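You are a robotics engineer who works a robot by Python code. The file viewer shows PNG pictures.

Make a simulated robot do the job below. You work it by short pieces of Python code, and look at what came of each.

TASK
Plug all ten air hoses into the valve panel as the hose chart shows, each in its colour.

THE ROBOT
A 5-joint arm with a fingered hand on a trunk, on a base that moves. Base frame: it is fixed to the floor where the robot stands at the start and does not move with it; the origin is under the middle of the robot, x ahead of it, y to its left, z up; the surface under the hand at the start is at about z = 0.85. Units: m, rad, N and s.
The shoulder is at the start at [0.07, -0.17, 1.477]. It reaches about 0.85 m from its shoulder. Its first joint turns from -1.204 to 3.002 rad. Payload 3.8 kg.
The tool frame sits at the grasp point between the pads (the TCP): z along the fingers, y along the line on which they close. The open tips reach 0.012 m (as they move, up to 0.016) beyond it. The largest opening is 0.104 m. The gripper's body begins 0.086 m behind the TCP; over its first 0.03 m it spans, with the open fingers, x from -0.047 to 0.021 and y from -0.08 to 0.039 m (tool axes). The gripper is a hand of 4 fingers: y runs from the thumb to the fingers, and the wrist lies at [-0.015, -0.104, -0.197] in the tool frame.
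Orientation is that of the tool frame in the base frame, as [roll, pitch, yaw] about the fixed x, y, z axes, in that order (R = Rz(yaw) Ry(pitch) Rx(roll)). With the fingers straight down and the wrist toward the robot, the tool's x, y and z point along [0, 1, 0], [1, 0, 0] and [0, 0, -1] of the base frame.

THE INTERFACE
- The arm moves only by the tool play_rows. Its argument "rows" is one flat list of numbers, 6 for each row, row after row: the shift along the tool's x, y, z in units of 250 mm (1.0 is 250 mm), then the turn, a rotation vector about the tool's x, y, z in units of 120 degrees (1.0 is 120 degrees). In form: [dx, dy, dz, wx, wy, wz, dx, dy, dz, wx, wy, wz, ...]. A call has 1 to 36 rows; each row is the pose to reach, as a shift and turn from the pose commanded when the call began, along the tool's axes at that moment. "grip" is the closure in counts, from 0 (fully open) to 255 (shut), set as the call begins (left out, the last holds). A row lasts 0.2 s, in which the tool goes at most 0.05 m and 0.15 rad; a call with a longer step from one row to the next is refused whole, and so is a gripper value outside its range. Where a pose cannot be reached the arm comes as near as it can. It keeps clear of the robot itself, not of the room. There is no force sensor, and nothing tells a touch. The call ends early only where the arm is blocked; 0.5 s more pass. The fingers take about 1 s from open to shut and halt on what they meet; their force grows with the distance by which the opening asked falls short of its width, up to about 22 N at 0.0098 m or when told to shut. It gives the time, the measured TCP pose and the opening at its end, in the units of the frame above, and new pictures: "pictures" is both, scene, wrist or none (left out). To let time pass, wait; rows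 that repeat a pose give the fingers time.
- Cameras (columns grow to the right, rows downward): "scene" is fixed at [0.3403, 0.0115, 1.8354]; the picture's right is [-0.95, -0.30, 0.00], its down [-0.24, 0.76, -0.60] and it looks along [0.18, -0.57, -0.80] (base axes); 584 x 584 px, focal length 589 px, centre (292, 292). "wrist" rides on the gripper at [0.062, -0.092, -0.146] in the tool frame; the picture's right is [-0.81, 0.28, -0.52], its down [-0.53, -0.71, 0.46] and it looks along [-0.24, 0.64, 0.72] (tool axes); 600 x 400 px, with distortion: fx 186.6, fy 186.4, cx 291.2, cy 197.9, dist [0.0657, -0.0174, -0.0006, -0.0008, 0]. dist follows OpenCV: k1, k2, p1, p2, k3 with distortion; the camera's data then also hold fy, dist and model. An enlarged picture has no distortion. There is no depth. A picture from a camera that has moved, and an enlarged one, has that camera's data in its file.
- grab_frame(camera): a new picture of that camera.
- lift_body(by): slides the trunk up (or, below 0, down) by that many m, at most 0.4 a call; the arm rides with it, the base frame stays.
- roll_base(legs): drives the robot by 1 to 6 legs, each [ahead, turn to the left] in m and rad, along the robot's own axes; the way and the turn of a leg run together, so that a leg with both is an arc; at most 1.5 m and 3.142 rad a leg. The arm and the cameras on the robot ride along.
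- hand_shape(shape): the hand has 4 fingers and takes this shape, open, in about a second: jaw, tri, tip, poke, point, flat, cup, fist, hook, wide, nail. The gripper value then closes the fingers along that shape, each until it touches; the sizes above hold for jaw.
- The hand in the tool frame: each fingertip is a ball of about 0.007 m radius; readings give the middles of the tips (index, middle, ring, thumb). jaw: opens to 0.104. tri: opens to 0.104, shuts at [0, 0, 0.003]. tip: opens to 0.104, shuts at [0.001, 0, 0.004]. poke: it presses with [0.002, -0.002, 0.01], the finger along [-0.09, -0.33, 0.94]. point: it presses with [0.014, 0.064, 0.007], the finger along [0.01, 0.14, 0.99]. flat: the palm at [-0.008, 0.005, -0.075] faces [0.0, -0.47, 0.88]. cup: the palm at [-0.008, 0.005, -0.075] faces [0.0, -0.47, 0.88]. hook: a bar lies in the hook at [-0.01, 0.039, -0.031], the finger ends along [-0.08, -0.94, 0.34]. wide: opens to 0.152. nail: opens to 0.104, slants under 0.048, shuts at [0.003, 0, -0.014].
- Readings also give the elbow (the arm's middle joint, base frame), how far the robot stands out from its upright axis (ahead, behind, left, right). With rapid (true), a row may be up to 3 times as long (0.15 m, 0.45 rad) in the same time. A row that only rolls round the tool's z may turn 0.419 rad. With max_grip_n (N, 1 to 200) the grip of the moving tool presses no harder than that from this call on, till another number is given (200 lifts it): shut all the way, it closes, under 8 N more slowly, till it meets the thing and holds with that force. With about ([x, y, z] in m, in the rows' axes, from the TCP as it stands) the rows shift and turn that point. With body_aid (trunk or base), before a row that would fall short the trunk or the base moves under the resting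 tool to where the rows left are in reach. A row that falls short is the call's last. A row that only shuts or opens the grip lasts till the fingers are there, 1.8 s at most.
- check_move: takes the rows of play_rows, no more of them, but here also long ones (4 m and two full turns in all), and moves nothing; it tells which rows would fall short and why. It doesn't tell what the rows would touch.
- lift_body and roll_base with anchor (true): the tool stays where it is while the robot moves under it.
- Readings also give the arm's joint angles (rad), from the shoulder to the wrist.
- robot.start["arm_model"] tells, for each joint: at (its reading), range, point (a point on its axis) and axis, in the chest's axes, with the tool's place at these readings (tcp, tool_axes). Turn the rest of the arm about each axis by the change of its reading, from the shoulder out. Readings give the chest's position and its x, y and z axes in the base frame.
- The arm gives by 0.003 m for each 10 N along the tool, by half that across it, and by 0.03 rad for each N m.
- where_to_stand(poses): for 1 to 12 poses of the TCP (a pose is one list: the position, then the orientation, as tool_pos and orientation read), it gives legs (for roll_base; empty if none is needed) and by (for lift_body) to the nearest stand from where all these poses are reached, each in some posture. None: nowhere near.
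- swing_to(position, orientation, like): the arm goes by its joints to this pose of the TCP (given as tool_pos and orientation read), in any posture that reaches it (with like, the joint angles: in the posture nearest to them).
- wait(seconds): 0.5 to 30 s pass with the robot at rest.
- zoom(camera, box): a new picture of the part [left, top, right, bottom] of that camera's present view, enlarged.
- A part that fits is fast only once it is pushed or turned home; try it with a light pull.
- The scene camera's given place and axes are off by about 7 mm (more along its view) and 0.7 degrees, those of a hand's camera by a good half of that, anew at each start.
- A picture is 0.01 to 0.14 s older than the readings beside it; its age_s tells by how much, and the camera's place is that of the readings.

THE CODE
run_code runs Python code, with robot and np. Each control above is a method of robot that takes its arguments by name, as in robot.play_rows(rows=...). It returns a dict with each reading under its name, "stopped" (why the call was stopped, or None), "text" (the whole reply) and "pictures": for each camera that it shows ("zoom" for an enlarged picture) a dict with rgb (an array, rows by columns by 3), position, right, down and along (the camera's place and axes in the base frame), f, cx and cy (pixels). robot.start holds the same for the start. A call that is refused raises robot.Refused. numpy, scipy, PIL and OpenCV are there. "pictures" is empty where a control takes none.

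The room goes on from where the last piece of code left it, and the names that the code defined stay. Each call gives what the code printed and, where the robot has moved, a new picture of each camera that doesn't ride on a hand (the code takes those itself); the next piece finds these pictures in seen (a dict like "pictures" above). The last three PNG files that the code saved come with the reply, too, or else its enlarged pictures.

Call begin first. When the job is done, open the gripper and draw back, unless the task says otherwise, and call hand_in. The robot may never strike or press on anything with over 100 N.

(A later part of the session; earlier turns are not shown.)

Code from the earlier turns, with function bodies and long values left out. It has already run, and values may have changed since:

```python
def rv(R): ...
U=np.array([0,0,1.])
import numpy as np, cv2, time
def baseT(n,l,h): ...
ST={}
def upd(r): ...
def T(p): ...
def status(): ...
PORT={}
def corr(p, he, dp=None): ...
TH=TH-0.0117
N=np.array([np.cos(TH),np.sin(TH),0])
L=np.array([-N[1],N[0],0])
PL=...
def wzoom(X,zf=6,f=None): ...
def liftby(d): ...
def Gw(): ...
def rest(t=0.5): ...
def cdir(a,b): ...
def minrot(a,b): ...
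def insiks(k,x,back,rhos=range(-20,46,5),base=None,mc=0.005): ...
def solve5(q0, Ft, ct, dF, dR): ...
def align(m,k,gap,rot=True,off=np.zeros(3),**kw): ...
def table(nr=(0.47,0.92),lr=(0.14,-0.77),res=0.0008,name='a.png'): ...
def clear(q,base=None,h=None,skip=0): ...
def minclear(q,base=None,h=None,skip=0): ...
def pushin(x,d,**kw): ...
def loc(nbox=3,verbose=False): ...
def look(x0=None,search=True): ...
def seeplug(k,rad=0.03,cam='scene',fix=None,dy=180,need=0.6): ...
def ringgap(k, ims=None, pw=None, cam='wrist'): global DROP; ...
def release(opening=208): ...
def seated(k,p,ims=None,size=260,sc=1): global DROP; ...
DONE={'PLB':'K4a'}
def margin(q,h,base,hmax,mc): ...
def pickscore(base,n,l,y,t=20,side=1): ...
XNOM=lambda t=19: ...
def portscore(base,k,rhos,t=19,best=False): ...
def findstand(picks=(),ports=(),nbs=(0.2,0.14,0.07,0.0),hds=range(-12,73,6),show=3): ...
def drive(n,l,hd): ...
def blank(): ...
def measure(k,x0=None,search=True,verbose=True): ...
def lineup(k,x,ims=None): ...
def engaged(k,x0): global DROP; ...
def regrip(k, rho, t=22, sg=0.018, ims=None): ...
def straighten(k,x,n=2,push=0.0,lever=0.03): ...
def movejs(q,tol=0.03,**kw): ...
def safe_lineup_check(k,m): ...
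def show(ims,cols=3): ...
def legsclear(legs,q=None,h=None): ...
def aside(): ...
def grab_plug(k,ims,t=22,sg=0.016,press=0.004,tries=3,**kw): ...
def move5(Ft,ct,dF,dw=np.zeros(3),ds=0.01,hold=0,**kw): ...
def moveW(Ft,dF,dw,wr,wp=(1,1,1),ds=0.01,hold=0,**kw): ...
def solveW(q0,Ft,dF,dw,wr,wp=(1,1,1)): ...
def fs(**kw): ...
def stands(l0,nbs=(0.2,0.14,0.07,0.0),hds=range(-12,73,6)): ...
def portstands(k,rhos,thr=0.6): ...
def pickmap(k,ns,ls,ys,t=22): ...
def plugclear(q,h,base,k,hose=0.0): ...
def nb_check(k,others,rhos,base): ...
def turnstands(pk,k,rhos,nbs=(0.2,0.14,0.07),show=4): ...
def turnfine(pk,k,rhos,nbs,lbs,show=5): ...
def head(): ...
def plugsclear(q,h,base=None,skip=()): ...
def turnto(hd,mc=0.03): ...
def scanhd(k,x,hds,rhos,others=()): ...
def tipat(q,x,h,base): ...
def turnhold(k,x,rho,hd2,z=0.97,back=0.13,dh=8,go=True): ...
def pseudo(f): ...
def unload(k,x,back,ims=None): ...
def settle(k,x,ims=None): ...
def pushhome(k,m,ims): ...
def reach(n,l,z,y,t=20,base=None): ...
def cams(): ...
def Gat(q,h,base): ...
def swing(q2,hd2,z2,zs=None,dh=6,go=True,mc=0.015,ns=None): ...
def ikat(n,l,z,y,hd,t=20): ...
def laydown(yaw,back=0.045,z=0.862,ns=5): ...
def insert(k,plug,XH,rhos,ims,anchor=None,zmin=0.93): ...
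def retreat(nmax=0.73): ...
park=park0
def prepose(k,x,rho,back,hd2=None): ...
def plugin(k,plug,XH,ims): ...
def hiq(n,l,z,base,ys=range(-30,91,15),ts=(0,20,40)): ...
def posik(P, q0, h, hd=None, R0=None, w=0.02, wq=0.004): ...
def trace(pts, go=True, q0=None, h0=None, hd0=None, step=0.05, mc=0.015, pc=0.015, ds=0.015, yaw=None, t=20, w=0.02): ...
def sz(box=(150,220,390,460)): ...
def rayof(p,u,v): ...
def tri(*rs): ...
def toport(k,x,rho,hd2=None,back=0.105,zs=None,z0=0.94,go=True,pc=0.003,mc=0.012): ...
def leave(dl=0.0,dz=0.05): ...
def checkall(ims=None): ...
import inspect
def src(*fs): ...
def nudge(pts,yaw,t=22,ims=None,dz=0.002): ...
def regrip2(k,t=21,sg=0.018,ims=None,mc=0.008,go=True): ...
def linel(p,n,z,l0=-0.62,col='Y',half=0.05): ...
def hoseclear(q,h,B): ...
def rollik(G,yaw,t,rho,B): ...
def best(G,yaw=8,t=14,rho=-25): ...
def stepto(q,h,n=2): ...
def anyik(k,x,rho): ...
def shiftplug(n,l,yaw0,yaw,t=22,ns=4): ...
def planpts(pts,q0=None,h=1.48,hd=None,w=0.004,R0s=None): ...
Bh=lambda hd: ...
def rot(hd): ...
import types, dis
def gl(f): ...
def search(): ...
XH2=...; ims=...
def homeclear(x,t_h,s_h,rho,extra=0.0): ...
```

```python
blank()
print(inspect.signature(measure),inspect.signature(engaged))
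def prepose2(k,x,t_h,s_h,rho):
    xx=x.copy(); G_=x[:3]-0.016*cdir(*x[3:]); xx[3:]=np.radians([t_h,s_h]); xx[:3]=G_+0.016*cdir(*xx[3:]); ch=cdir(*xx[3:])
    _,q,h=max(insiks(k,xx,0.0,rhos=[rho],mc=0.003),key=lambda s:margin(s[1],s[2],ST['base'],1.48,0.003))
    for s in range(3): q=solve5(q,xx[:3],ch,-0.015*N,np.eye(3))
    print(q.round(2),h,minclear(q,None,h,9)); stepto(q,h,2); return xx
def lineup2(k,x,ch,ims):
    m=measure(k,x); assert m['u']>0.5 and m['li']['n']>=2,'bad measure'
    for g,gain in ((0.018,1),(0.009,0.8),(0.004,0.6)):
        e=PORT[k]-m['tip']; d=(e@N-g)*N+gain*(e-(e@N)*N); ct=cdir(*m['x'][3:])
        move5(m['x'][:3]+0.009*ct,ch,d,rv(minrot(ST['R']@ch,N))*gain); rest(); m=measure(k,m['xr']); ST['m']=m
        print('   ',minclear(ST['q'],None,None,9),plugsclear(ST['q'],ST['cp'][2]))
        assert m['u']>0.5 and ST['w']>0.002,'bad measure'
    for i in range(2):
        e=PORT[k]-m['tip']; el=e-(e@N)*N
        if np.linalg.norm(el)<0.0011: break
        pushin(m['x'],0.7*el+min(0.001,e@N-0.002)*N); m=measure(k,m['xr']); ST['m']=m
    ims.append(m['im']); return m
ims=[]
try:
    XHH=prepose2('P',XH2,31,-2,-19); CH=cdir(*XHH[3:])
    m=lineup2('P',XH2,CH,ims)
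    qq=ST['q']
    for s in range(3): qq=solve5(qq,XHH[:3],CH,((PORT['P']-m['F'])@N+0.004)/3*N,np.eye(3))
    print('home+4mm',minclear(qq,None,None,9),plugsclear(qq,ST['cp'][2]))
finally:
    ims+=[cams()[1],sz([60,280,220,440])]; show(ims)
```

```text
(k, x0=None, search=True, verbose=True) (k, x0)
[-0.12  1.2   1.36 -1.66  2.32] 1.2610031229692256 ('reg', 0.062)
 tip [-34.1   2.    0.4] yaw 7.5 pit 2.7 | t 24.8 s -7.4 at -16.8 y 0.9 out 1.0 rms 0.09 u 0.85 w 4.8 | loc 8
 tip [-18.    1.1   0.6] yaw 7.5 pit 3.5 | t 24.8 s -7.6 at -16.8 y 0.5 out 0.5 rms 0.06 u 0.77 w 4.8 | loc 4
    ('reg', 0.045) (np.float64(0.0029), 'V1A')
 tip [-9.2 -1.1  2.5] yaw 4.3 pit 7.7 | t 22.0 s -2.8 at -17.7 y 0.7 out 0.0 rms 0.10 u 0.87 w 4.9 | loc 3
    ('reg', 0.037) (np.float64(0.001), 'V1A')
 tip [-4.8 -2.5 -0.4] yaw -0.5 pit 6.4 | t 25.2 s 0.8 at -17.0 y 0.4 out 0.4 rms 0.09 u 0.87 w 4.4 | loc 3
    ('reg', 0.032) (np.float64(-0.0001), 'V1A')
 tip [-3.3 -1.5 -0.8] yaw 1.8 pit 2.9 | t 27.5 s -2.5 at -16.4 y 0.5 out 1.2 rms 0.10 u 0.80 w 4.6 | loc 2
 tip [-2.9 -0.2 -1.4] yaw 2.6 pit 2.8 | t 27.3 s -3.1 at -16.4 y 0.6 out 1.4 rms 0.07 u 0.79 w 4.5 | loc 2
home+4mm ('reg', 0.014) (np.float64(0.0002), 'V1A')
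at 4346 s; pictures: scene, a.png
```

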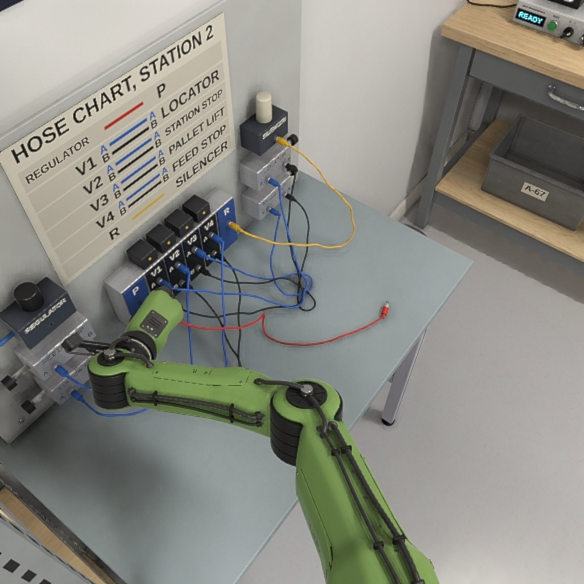

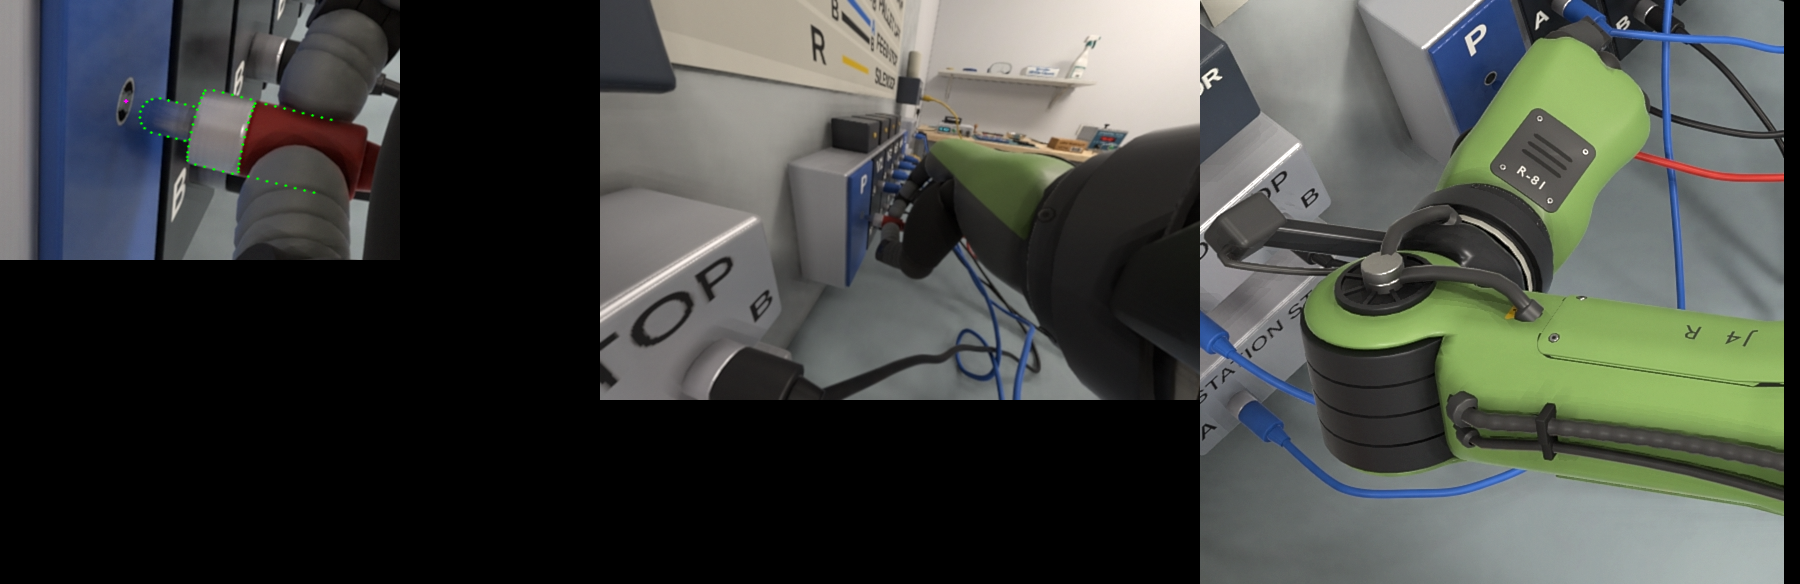

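```python
blank()
ims=[]
try:
    e=PORT['P']-m['tip']; pushin(m['x'],0.9*(e-(e@N)*N)); m=measure('P',m['xr']); ST['m']=m; ims.append(m['im'])
    e=PORT['P']-m['tip']; assert np.linalg.norm(e-(e@N)*N)<0.0016
    ok=pushhome('P',m,ims); print(ok,minclear(ST['q'],None,None,9),ST['w'])
finally: show(ims[-6:])
```

```text
tip [-2.2  1.9  0.4] yaw 5.0 pit 2.8 | t 26.4 s -5.4 at -16.6 y 0.5 out 1.3 rms 0.08 u 0.82 w 4.8 | loc 2
Traceback (most recent call last):
  File "code349", line 5, in <module>
    e=PORT['P']-m['tip']; assert np.linalg.norm(e-(e@N)*N)<0.0016
                                 ^^^^^^^^^^^^^^^^^^^^^^^^^^^^^^^^
AssertionError
at 4347 s; pictures: scene, a.png
```

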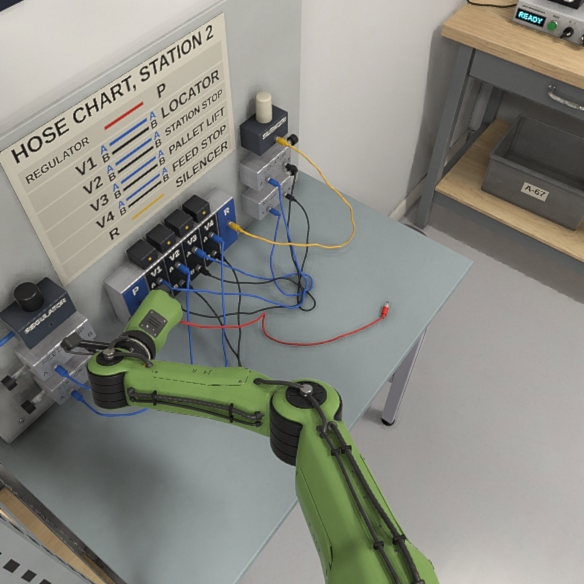

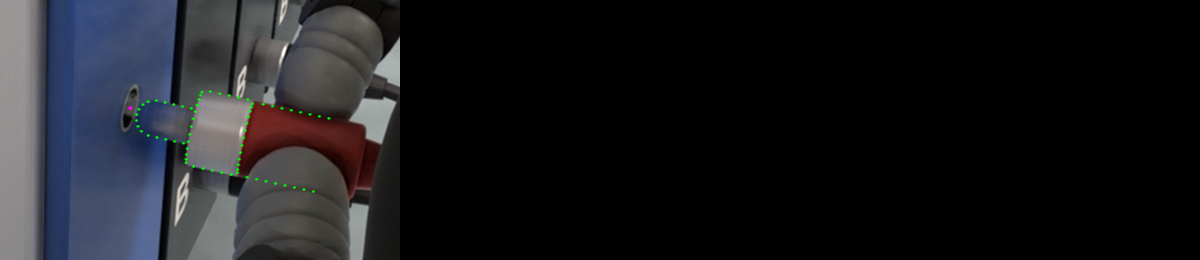

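```python
blank()
ims=[]
try:
    pushin(m['x'],-0.001*L+0.0003*U); m=measure('P',m['xr']); ST['m']=m; ims.append(m['im'])
    e=PORT['P']-m['tip']; assert np.linalg.norm(e-(e@N)*N)<0.0016
    ok=pushhome('P',m,ims); print(ok,minclear(ST['q'],None,None,9),ST['w'])
finally: show(ims[-6:])
```

```text
tip [-2.3  1.2  0.5] yaw 5.3 pit 2.7 | t 26.5 s -5.7 at -16.6 y 0.5 out 1.2 rms 0.10 u 0.78 w 4.8 | loc 2
 F [-5.3 -1.5 -1.1] yaw 2.4 pit 2.4 G [-19.6  -0.8   0.2] | t 28.0 at -14.2 out 2.3 rms 0.08 u 0.61 w 4.3 | loc 2
 F [-3.7 -0.9  0.4] yaw 1.3 pit -3.5 G [-16.4   0.1   2.8] | t 33.8 at -12.8 out 1.9 rms 0.10 u 0.65 w 4.3 | loc 2
 F [ 0.7 -0.7 -0.9] yaw -0.1 pit -0.3 G [-11.9   0.3   0.7] | t 31.0 at -12.6 out 1.7 rms 0.08 u 0.65 w 4.4 | loc 1
   (np.float64(-0.25), 25.0, array([-0.1, -1.7]))
 cmd 20.0 slip 2.0
   unload (np.float64(-0.3), 23.0, array([ 0.2, -1.8]))
   unload (np.float64(-0.27), 25.1, array([-0.2, -1.5]))
   unloaded (np.float64(0.25), 24.9, array([-0.9, -0.1]))
True ('reg', 0.014) 0.0047
at 4358 s; pictures: scene, a.png
```

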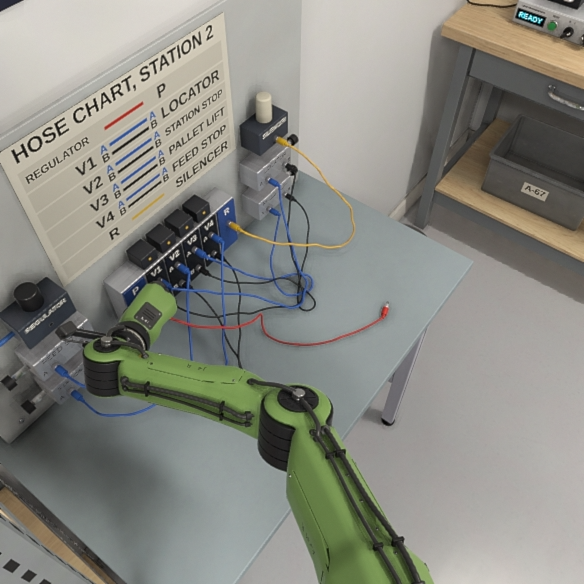

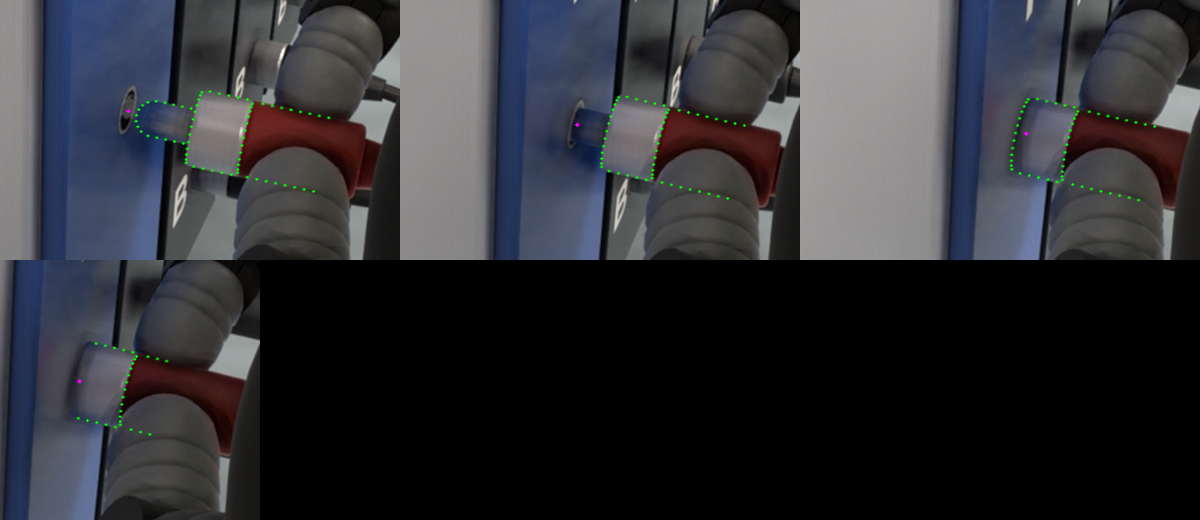

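```python
blank()
ims=[]
xi=ST['xi']; pushin(xi,0.003*N); print(ringgap('P'),minclear(ST['q'],None,None,9)); pushin(xi,-0.002*N); print(ringgap('P'))
release(215); fx,li=loc(); pw=corr(wzoom(PORT['P']-0.012*N),np.zeros(6),fx); print('P seated:',seated('P',pw,ims),'loc',li['n'])
DONE['P']='R1b'; PL.pop('R1b',None)
print(minclear(ST['q'],None,None,9),plugsclear(ST['q'],ST['cp'][2])); status()
ims.append(cams()[1]); show(ims)
```

```text
(np.float64(-0.02), 24.2, array([-0. , -0.1])) ('reg', 0.014)
(np.float64(-0.03), 22.2, array([-0.3,  0. ]))
P seated: gap 0.39 off [ 0.1 -0. ] ang [-0.6  0.3] rms 0.13 used 0.91 loc 6
('reg', 0.059) (np.float64(0.0089), 'P')
tcp(T) [ 0.8298 -0.2     0.9955] q [-0.099  1.215  1.381 -1.702  2.285] h 1.262 base(T) [0.0674 0.1197] hd 45.2 w 0.0169
at 4365 s; pictures: scene, a.png
```

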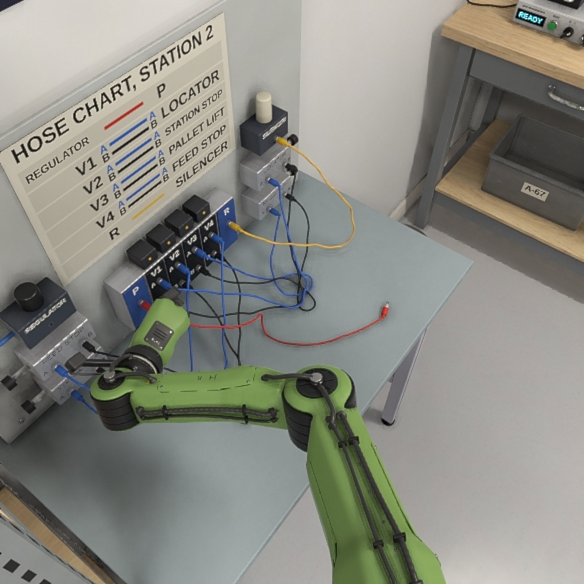

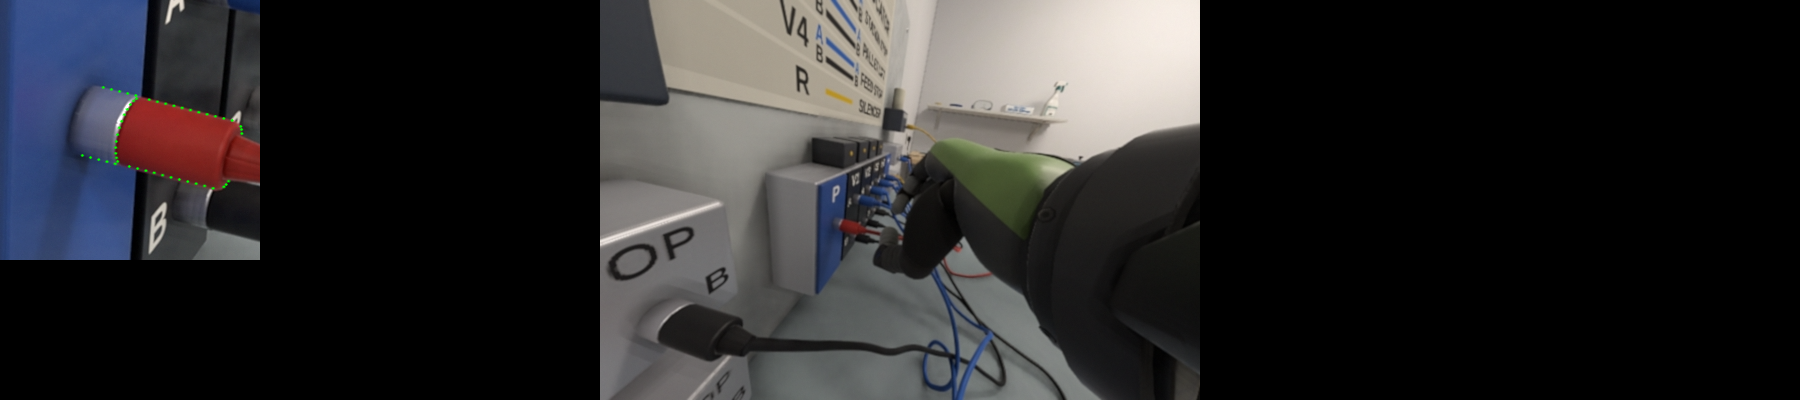

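```python
blank()
ims=[]
g=T(Gw()); trace([(0.80,-0.215,1.06,1.33,None)],mc=0.008,pc=-0.005,ds=0.02,w=0.01,step=0.03)
trace([(0.79,-0.23,1.07,1.45,None)],mc=0.01,pc=0.003,ds=0.02,w=0.02,step=0.03,yaw=0,t=20)
fx,li=loc()
for k in ('P','V1A','V2A'):
    pw=corr(wzoom(PORT[k]-0.012*N),np.zeros(6),fx); print(k,seated(k,pw,ims),'loc',li['n'])
trace([(0.70,-0.22,1.08,1.48,None)],mc=0.01,pc=0.003,ds=0.02,w=0.005)
park(); turnto(15)
checkall(ims)
show(ims,8)
im=table((0.47,0.90),(0.10,-0.65),0.0006,'b.png')
```

```text
to [ 0.8  -0.22  1.06  1.33 45.2 ] q [-0.2   1.22  1.4  -1.77  2.36] err 0.000 clear 0.051 isl plugs 0.022 P yaw 13 tilt 44
  to [ 0.79 -0.23  1.07  1.45 45.2 ] q [ 0.09  1.    1.   -1.61  2.19] err 0.001 clear 0.023 knob plugs 0.062 P yaw -3 tilt 28
P gap 0.12 off [-0.   0.1] ang [0.6 1. ] rms 0.12 used 0.91 loc 12
V1A gap 0.02 off [0.1 0.1] ang [-1.2 -1.2] rms 0.12 used 0.94 loc 12
V2A gap -0.02 off [0.1 0. ] ang [-1.1  0. ] rms 0.15 used 0.95 loc 12
  to [ 0.7  -0.22  1.08  1.48 45.2 ] q [-0.2   0.97  1.32 -1.89  2.28] err 0.000 clear 0.059 knob plugs 0.087 P yaw -0 tilt 33
tcp(T) [ 0.4268 -0.3842  1.0147] q [-0.998  1.297  1.888 -1.232  2.201] h 1.484 base(T) [0.0692 0.12  ] hd 15.5 w 0.0169
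PLB gap 0.19 off [ 0.2 -0.2] ang [-1.4  0.3] rms 0.11 used 0.83
V3B gap 0.39 off [-0.1  0. ] ang [-0.3 -0.5] rms 0.12 used 0.88
STB gap 0.46 off [ 0. -0.] ang [0.3 0.1] rms 0.06 used 0.92
V2B gap 0.19 off [ 0.1 -0. ] ang [-0.4  0.2] rms 0.13 used 0.82
V4B gap 0.07 off [ 0.1 -0.1] ang [-0.8 -0.3] rms 0.16 used 0.90
FDB gap 0.15 off [ 0. -0.] ang [-0.3 -0.7] rms 0.08 used 0.95
STA gap 0.15 off [0.1 0. ] ang [-0.5  0.1] rms 0.10 used 0.91
V3A gap 0.04 off [0.1 0. ] ang [-0.   0.1] rms 0.20 used 0.90
PLA gap -0.09 off [ 0. -0.] ang [-0.  0.] rms 0.08 used 0.83
LOB gap 0.09 off [-0.   0.1] ang [-1.5  1.4] rms 0.16 used 0.82
V1B gap 0.09 off [ 0. -0.] ang [-0.1 -0.6] rms 0.14 used 0.96
V2A gap 0.15 off [0.1 0. ] ang [-0.4  0.4] rms 0.19 used 0.98
LOA gap 0.22 off [ 0.1 -0.1] ang [-1.1  0.2] rms 0.08 used 0.88
V1A gap 0.01 off [0. 0.] ang [-0.2  0.2] rms 0.16 used 0.96
SIL gap 0.70 off [ 0. -0.] ang [-1.6  0.7] rms 0.12 used 0.96
FDA gap 0.02 off [-0.  0.] ang [-0.  -0.1] rms 0.06 used 0.94
V4A gap -0.00 off [ 0.1 -0. ] ang [-0.9  0.5] rms 0.15 used 0.98
R gap -0.03 off [-0.  0.] ang [-0.5 -0. ] rms 0.11 used 0.97
P gap 0.73 off [0. 0.] ang [ 0.8 -0.4] rms 0.11 used 1.00
at 4392 s; pictures: scene, b.png
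```

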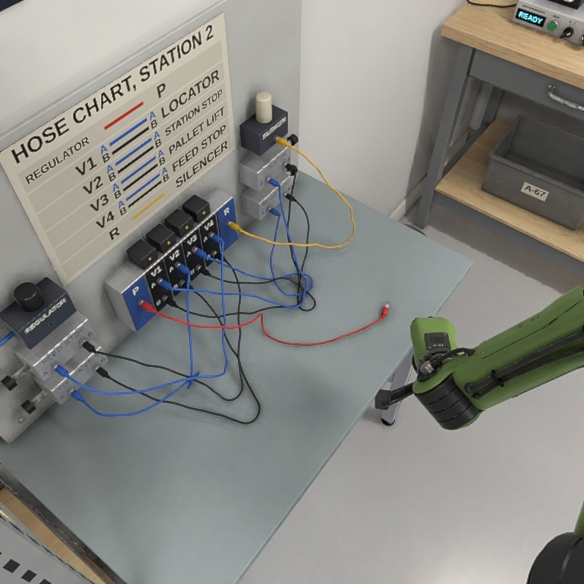

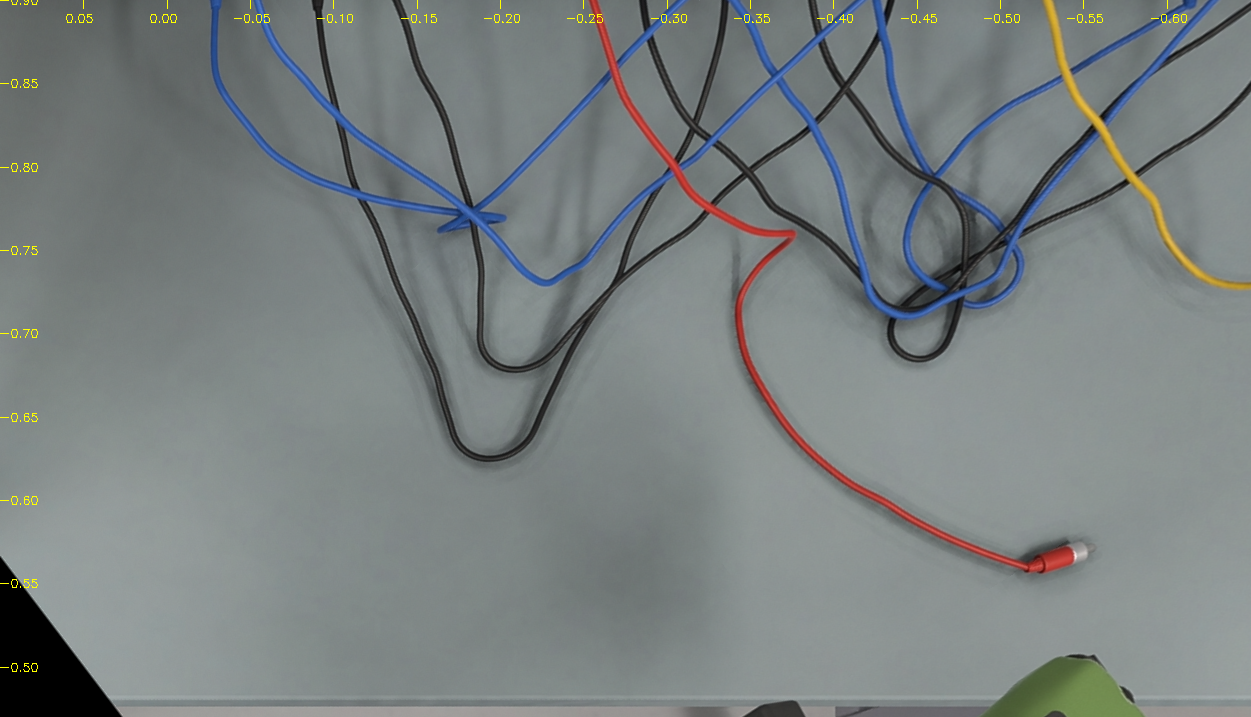

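```python
blank()
PL['R1a']=(0.564,-0.532,-70); seeplug('R1a',0.015)
def scanpick(n,l,ys,ts=(22,)):
    for y in ys:
        for t in ts:
            best_=[]
            for nb in (-0.07,0.0,0.07,0.14,0.2):
                for lb in np.arange(-0.35,0.36,0.05):
                    for hd in range(-30,70,3):
                        s=pickscore(baseT(nb,lb,np.radians(hd)),n,l,y,t)
                        if s>0.2: best_.append((round(float(s),2),nb,round(float(lb),2),hd))
            best_.sort(reverse=True); print(y,t,len(best_),best_[:6])
scanpick(*PL['R1a'][:2],(PL['R1a'][2],-60))
def scanport(k,rhos,t=19):
    for nb in (0.0,0.07,0.14,0.2):
        row=[]
        for lb in np.arange(-0.05,0.41,0.05):
            s=max((round(float(portscore(baseT(nb,lb,np.radians(hd)),k,rhos,t)),2),hd) for hd in range(6,70,3)); row.append((round(float(lb),2),)+s)
        print(nb,row)
scanport('REG',[0,5,10,15])
```

```text
R1a scene (0.5631,-0.5294,-72.5) det 2.09 rms 0.16 used 0.91
-72.51360794855843 22 30 [(1.0, 0.2, 0.1, 3), (0.86, 0.14, 0.05, 9), (0.7, 0.2, 0.05, 3), (0.67, 0.2, 0.15, 3), (0.67, 0.2, 0.15, 0), (0.61, 0.07, 0.05, 15)]
-60 22 70 [(1.0, 0.2, 0.15, 0), (1.0, 0.2, 0.1, 3), (1.0, 0.14, 0.1, 6), (1.0, 0.14, 0.05, 9), (0.96, 0.2, 0.1, 0), (0.95, 0.2, 0.2, -3)]
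0.0 [(-0.05, 0.59, 66), (0.0, 0.66, 63), (0.05, 0.72, 66), (0.1, 0.68, 63), (0.15, 0.51, 60), (0.2, -0.04, 63), (0.25, -1.0, 69), (0.3, -1.0, 69), (0.35, -1.0, 69), (0.4, -1.0, 69)]
0.07 [(-0.05, 0.48, 60), (0.0, 0.38, 48), (0.05, 0.79, 39), (0.1, 0.38, 48), (0.15, 0.78, 36), (0.2, 0.77, 33), (0.25, 1.0, 27), (0.3, 1.0, 33), (0.35, -0.01, 39), (0.4, -0.03, 39)]
0.14 [(-0.05, 0.04, 48), (0.0, 0.13, 39), (0.05, -0.02, 39), (0.1, 0.28, 42), (0.15, 0.26, 30), (0.2, 0.58, 21), (0.25, 0.69, 30), (0.3, 0.6, 27), (0.35, 0.85, 12), (0.4, -0.02, 66)]
0.2 [(-0.05, -0.28, 42), (0.0, -1.0, 69), (0.05, -0.23, 36), (0.1, 0.14, 27), (0.15, 0.03, 27), (0.2, 0.25, 30), (0.25, 0.32, 21), (0.3, 0.57, 21), (0.35, 0.87, 9), (0.4, 0.37, 15)]
at 4392 s; pictures: a.png
```

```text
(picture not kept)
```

```python
blank()
drive(0.2,0.095,3)
b=ST['base']
print([(hd,round(float(pickscore((b[0],b[1],TH+np.radians(hd)),*PL['R1a'],22)),2)) for hd in np.arange(-1,8,1)])
print([(hd,round(float(pickscore((b[0],b[1],TH+np.radians(hd)),0.68,-0.08,20,22)),2)) for hd in np.arange(18,50,4)])
findstand(picks=[(0.68,-0.08,20,22)],ports=[('REG',[0,5,10,15])],show=5)
```

```text
legs [[0.0, -0.46], [0.133, 0.0], [0.0, 0.241]] 0.17105658686199318
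tcp(T) [ 0.4378 -0.4773  1.0157] q [-0.997  1.297  1.888 -1.234  2.201] h 1.482 base(T) [0.1988 0.093 ] hd 3.0 w 0.0169
[(np.int64(-1), 0.15), (np.int64(0), 0.4), (np.int64(1), 0.62), (np.int64(2), 0.83), (np.int64(3), 1.0), (np.int64(4), 0.89), (np.int64(5), 0.71), (np.int64(6), 0.53), (np.int64(7), 0.35)]
[(np.int64(18), -1.0), (np.int64(22), -1.0), (np.int64(26), -1.0), (np.int64(30), -0.3), (np.int64(34), 0.16), (np.int64(38), 0.51), (np.int64(42), 0.79), (np.int64(46), 0.81)]
current -1.00 of 42 [(0.54, 0.07, 0.254, 30), (-0.04, 0.2, 0.374, 12), (0.03, 0.2, 0.334, 18), (-0.25, 0.14, 0.334, 12), (-0.34, 0.07, 0.174, 30)]
at 4395 s; pictures: scene, a.png
```

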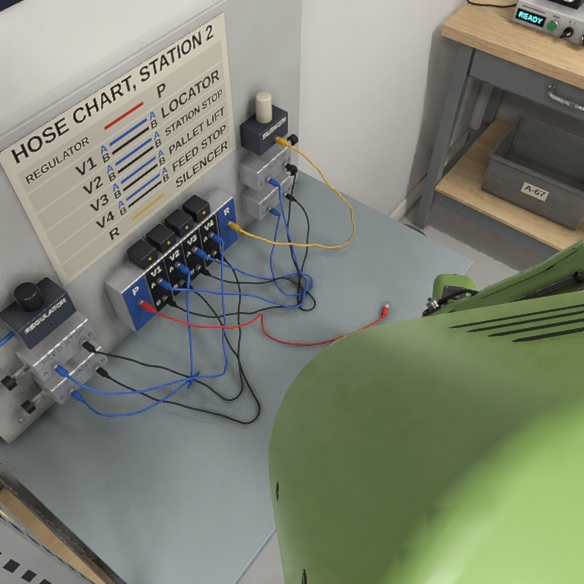

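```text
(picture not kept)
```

```python
blank()
x=XNOM(18)
for back in (0.10,0.13,0.16,0.19):
    nb=0.199-back; lb=0.093-back*np.sin(np.radians(3)); out=[]
    for hd in range(30,66,2):
        B=baseT(nb,lb,np.radians(hd))
        for rho,q,h in insiks('REG',x,0.0,rhos=range(-4,30,3),base=B,mc=0.001):
            mm=margin(q,h,B,1.48,0.003)
            if mm>0.5: out.append((round(float(mm),2),hd,rho,q.round(2).tolist(),round(float(h),3),minclear(q,B,h,9),min((plugclear(q,h,B,o)[0].item(),o) for o in ('FDA','FDB','P'))))
    out.sort(key=lambda o:-o[0]); print(back); [print('  ',o) for o in out[:6]]
```

```text
0.1
   (0.51, 42, 5, [0.53, 0.74, 1.12, -1.71, 2.01], 1.449, ('knob', 0.027), (0.0712, 'FDB'))
0.13
   (0.72, 40, 11, [0.72, 0.71, 0.92, -1.61, 1.93], 1.437, ('knob', 0.027), (0.0681, 'FDB'))
0.16
   (0.86, 34, 23, [1.1, 0.63, 0.69, -1.63, 1.78], 1.34, ('knob', 0.027), (0.0601, 'FDB'))
   (0.82, 56, -4, [0.56, 0.97, 0.74, -1.54, 2.0], 1.431, ('knob', 0.027), (0.0724, 'FDA'))
   (0.79, 32, 26, [1.19, 0.6, 0.67, -1.66, 1.76], 1.308, ('knob', 0.026), (0.0581, 'FDB'))
   (0.77, 42, 14, [0.87, 0.74, 0.66, -1.47, 1.88], 1.431, ('knob', 0.027), (0.0661, 'FDB'))
   (0.75, 42, 14, [0.92, 0.78, 0.82, -1.67, 1.82], 1.352, ('knob', 0.027), (0.0661, 'FDB'))
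   (0.74, 54, -1, [0.6, 0.93, 0.73, -1.53, 1.99], 1.435, ('knob', 0.027), (0.073, 'FDB'))
0.19
   (0.83, 60, -1, [0.78, 1.14, 0.68, -1.64, 1.81], 1.308, ('knob', 0.027), (0.0731, 'FDA'))
   (0.78, 58, 2, [0.83, 1.09, 0.66, -1.62, 1.81], 1.321, ('knob', 0.027), (0.0722, 'FDB'))
   (0.77, 56, 8, [0.97, 1.08, 0.67, -1.67, 1.75], 1.285, ('knob', 0.027), (0.0702, 'FDB'))
   (0.77, 62, -4, [0.75, 1.18, 0.7, -1.67, 1.8], 1.292, ('knob', 0.027), (0.0724, 'FDA'))
   (0.75, 54, 11, [1.02, 1.04, 0.65, -1.66, 1.74], 1.288, ('knob', 0.027), (0.0682, 'FDB'))
   (0.73, 56, 5, [0.87, 1.05, 0.64, -1.59, 1.81], 1.33, ('knob', 0.027), (0.0712, 'FDB'))
at 4395 s; pictures: a.png
```

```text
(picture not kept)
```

```python
blank()
ims=[]
try:
    XH=grab_plug('R1a',ims,t=24,opening=204)
    status()
    liftby(min(0.10,1.48-ST['cp'][2]))
    q1=trace([(0.70,-0.47,1.06,1.48,None)],go=False,w=0.005,yaw=-30,t=20)
finally: show(ims[-6:])
```

```text
pick R1a [ 0.31  0.71  0.86 -1.63  2.64] 1.348 ('table', 0.006) ('table', 0.051)
  refit [-0.5 -0.3] 0.8 rms 0.15 used 0.78
  err [  0.3  -0.9 -20.2] [-0.1  0.1  0.8] loc 0
  down [-1.5 -1.7 -3.2] [[0.0032, 0.0171, -0.0134], [0.0029, -0.0181, -0.0152]]
  width 0.0095 0.0067
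  F [18.4 -2.5 -3.5] pitch 26.6 side -4.1 grip at -17.1 off y 0.7 out -0.2 rms 0.13 used 0.76 sd [0.2 0.5 0.7 0.8 0.6]
  F [18.8 -2.5 -3.6] pitch 25.0 side -4.6 grip at -17.4 off y 0.9 out 0.0 rms 0.13 used 0.74 sd [0.2 0.4 0.7 0.9 0.6]
tcp(T) [ 0.5634 -0.5308  0.8521] q [ 0.311  0.707  0.85  -1.625  2.644] h 1.357 base(T) [0.1988 0.0938] hd 2.9 w 0.0059
  to [ 0.7  -0.47  1.06  1.48  2.91] q [ 0.27  0.71  1.29 -1.51  2.09] err 0.000 clear 0.112 table plugs 0.130 R yaw -30 tilt 24
at 4412 s; pictures: scene, a.png
```

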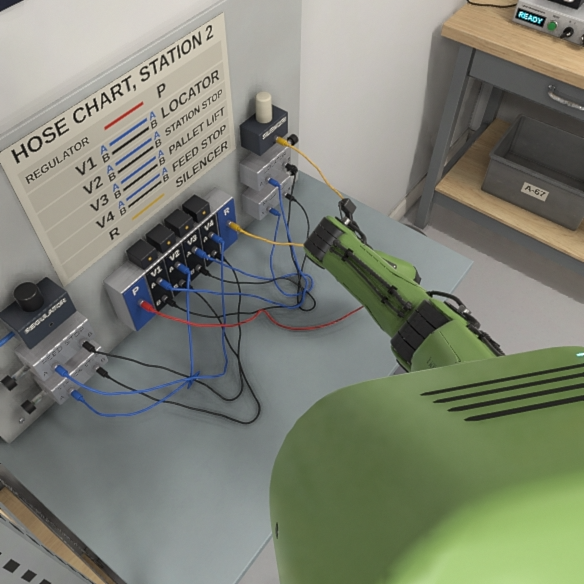

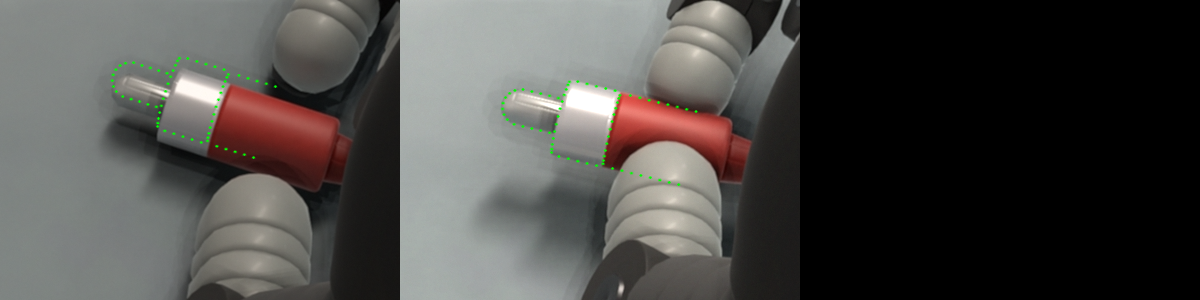

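```python
blank()
ims=[]
trace([(0.69,-0.47,1.07,1.48,None)],w=0.005,yaw=-35,t=20,step=0.08,ds=0.02)
upd(robot.roll_base(legs=[[-0.137,0.0]])); status()
rot(16); status()
trace([(0.68,-0.22,1.13,1.48,28)],w=0.005,yaw=-10,t=20,step=0.08,ds=0.02)
XH2,im=look(XH); ims.append(im); ims+=cams()
show(ims)
scanhd('REG',XH2,range(34,46,2),[8,11,14,17],others=['FDA','FDB'])
```

```text
to [ 0.69 -0.47  1.07  1.48  2.91] q [ 0.28  0.71  1.31 -1.61  2.16] err 0.000 clear 0.115 table plugs 0.141 R yaw -36 tilt 23
tcp(T) [ 0.5569 -0.4757  1.061 ] q [ 0.286  0.716  1.307 -1.614  2.164] h 1.482 base(T) [0.0654 0.0865] hd 2.9 w 0.006
tcp(T) [ 0.6708 -0.3466  1.0649] q [ 0.288  0.714  1.306 -1.614  2.162] h 1.482 base(T) [0.0622 0.0875] hd 16.1 w 0.006
  to [ 0.68 -0.22  1.13  1.48 28.  ] q [ 0.05  0.85  1.74 -1.89  2.18] err 0.000 clear 0.174 sol plugs 0.139 V2A yaw -3 tilt 24
  F [19.  -2.2 -4.7] pitch 24.7 side -1.4 grip at -17.2 off y 0.2 out -0.9 rms 0.11 used 0.84 sd [0.2 0.4 0.7 0.7 0.5]
38 14 [ 0.82  0.74  1.14 -1.82  1.93] 1.319 m 0.26 ('knob', 0.037) [('FDA', 0.0754), ('FDB', 0.065)]
38 14 [ 0.68  0.67  0.97 -1.53  2.05] 1.445 m 0.58 ('knob', 0.037) [('FDA', 0.0754), ('FDB', 0.065)]
40 11 [ 0.74  0.77  1.14 -1.79  1.97] 1.343 m 0.38 ('knob', 0.037) [('FDA', 0.0748), ('FDB', 0.067)]
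40 11 [ 0.67  0.73  1.06 -1.64  2.03] 1.408 m 0.85 ('knob', 0.037) [('FDA', 0.0747), ('FDB', 0.067)]
at 4432 s; pictures: scene, a.png
```

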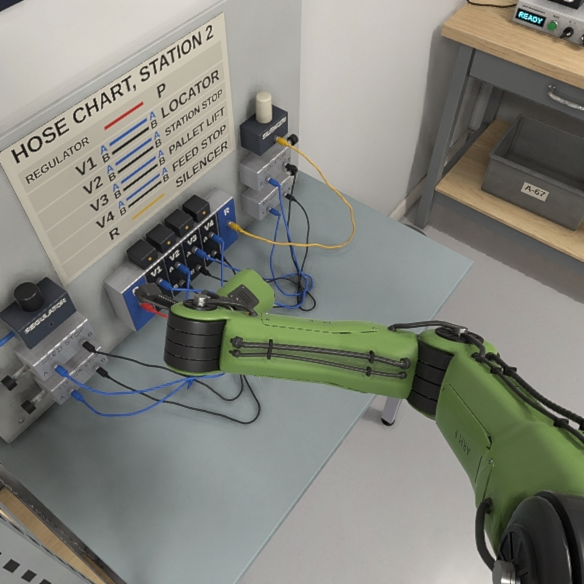

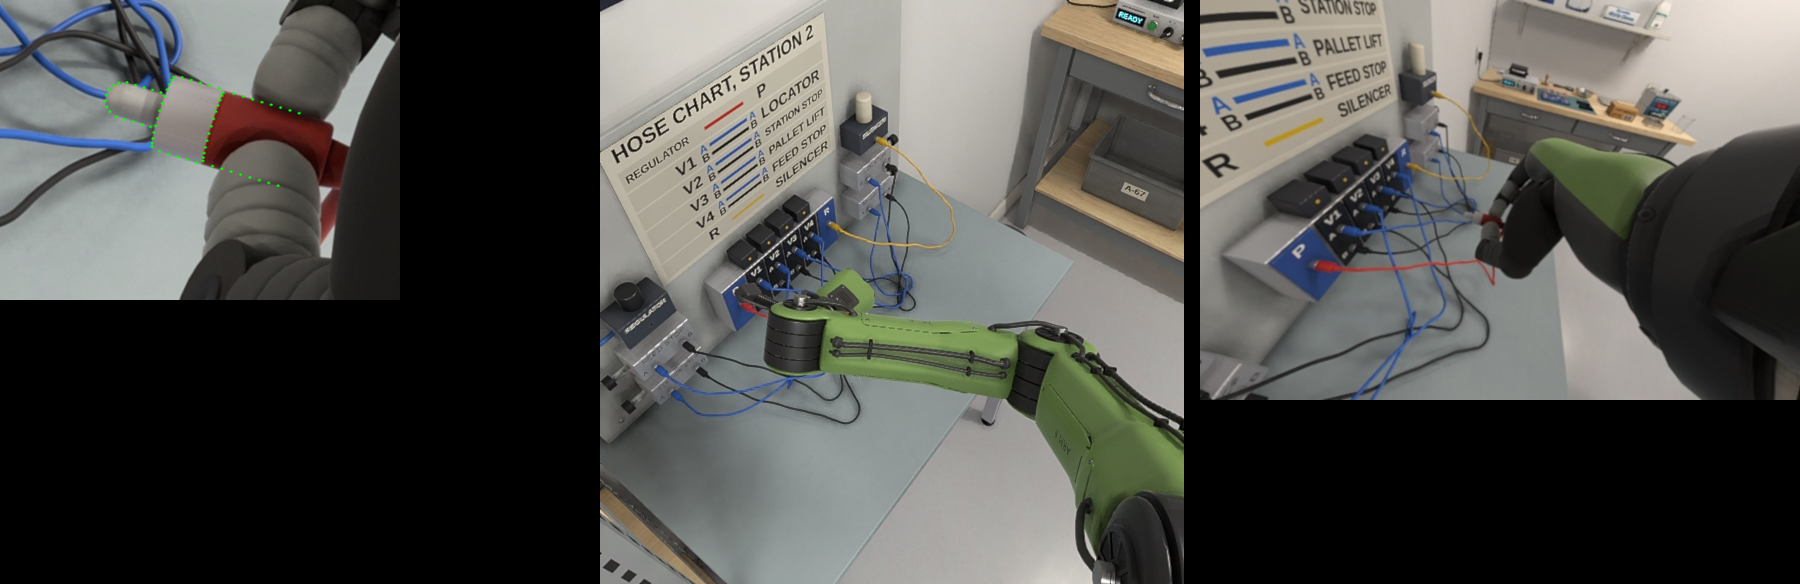

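```python
blank()
toport('REG',XH2,11,hd2=40,zs=1.11)
print(minclear(ST['q'],None,None,9),ST['q'].round(2))
XH2,im=look(XH2); show([im]+cams())
```

```text
toport REG h 1.408 back 0.075 [ 0.49  0.75  1.34 -1.81  2.1 ]
  hd 32 h 1.448 clear 0.151 plugs 0.146 FDB G [ 0.7  -0.18  1.13] .. [ 0.72 -0.17  1.11]
  hd 36 h 1.436 clear 0.105 plugs 0.112 FDB G [ 0.74 -0.12  1.11] .. [ 0.76 -0.11  1.11]
  hd 40 h 1.408 clear 0.055 plugs 0.080 FDB G [ 0.77 -0.06  1.11] .. [ 0.79 -0.05  1.09]
tcp(T) [ 0.7934 -0.0445  1.0849] q [ 0.387  0.763  1.491 -1.897  2.143] h 1.410 base(T) [0.0609 0.0867] hd 40.2 w 0.0059
('rack', 0.06) [ 0.5   0.75  1.33 -1.8   2.09]
  F [19.5 -3.2 -5.1] pitch 21.4 side -5.4 grip at -17.6 off y 0.4 out -0.5 rms 0.09 used 0.83 sd [0.2 0.4 0.6 0.7 0.5]
at 4446 s; pictures: scene, a.png
```

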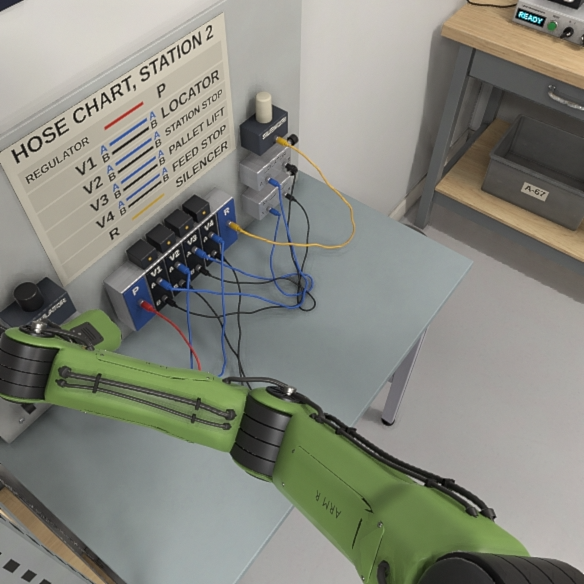

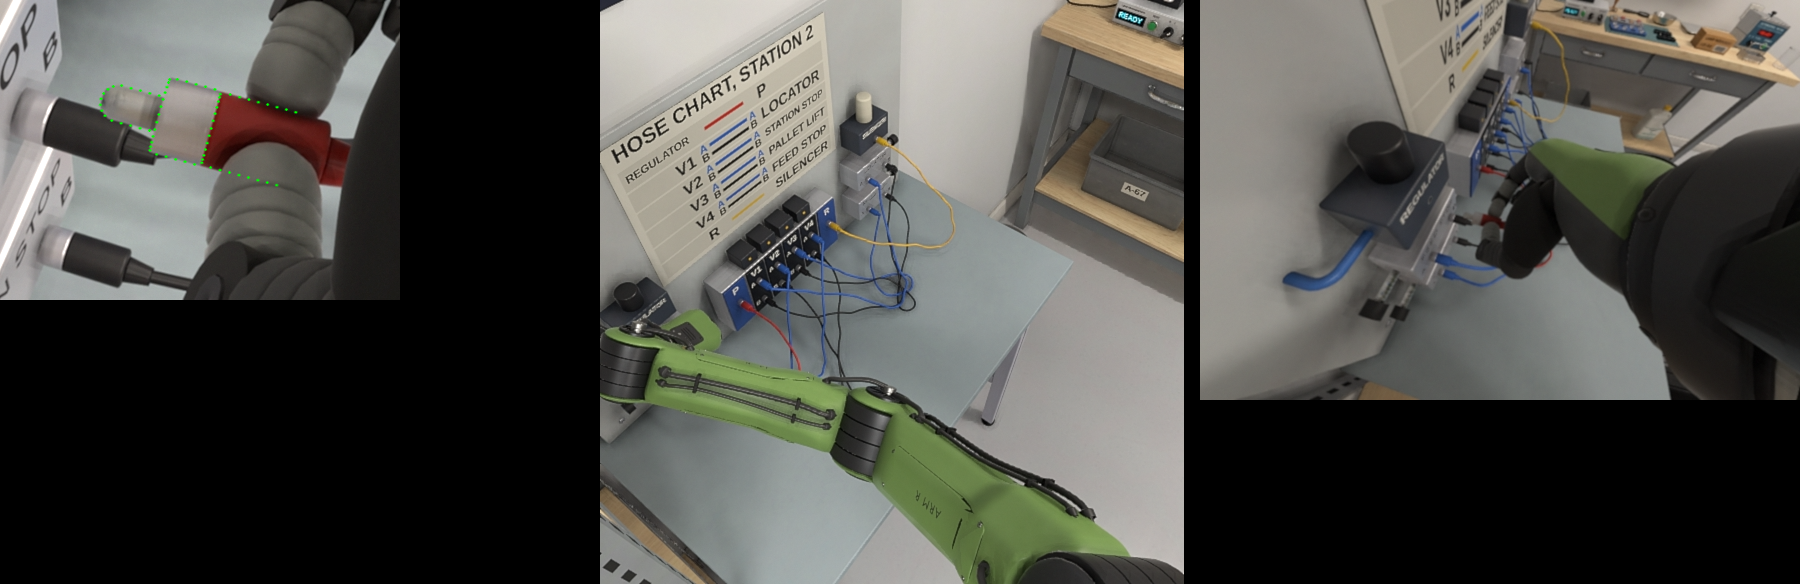

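```python
blank()
ims=[]
try:
    plugin('REG','R1a',XH2,ims)
finally:
    show(ims[-6:])
print(minclear(ST['q'],None,None,9)); status()
```

```text
tip [-34.1   3.8  -1.5] yaw 3.9 pit 3.4 | t 21.4 s -5.3 at -17.6 y 1.0 out 0.4 rms 0.08 u 0.83 w 5.9 | loc 13
 tip [-15.2  -1.4  -0.4] yaw -1.7 pit 0.5 | t 20.7 s -3.6 at -18.0 y 1.1 out 0.9 rms 0.09 u 0.89 w 5.9 | loc 13
 tip [-9.2 -0.9 -0.6] yaw -0.6 pit -0.1 | t 20.9 s -3.3 at -18.0 y 1.2 out 0.9 rms 0.08 u 0.89 w 5.9 | loc 10
 tip [-4.3 -0.1  0.5] yaw -0.3 pit -0.1 | t 20.8 s -3.3 at -18.0 y 1.2 out 1.0 rms 0.10 u 0.81 w 5.9 | loc 8
 clearance when home ('knob', 0.031)
 F [-6.3  0.9  0.9] yaw -3.5 pit -1.7 G [-23.4   2.6   1.9] | t 21.7 at -17.2 out 0.3 rms 0.15 u 0.80 w 5.1 | loc 2
 F [-4.1  0.8  1.6] yaw -1.0 pit -0.2 G [-20.3   1.6   1.7] | t 20.7 at -16.2 out -0.1 rms 0.12 u 0.85 w 5.1 | loc 1
 F [0.3 0.7 1.2] yaw -0.0 pit -0.1 G [-14.9   1.8   2.7] | t 20.8 at -15.2 out 1.2 rms 0.09 u 0.83 w 5.2 | loc 0
   (np.float64(-0.11), 27.2, array([ 0.3, -2. ]))
 cmd 20.0 slip 0.8
   unload (np.float64(0.72), 28.4, array([-0.4,  0.4]))
   unload (np.float64(-0.37), 28.5, array([-0.2, -0.2]))
   unload (np.float64(-0.31), 28.0, array([-0.2, -0.2]))
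   unloaded (np.float64(-0.67), 28.1, array([-0.6, -0.1]))
REG seated: gap 0.04 off [0.  0.1] ang [-0.  -0.5] rms 0.09 used 0.88 loc 9
('rack', 0.065)
tcp(T) [ 0.8234 -0.051   1.1074] q [ 0.579  0.766  1.292 -1.908  2.023] h 1.407 base(T) [0.0609 0.0865] hd 40.2 w 0.0199
at 4466 s; pictures: scene, a.png
```

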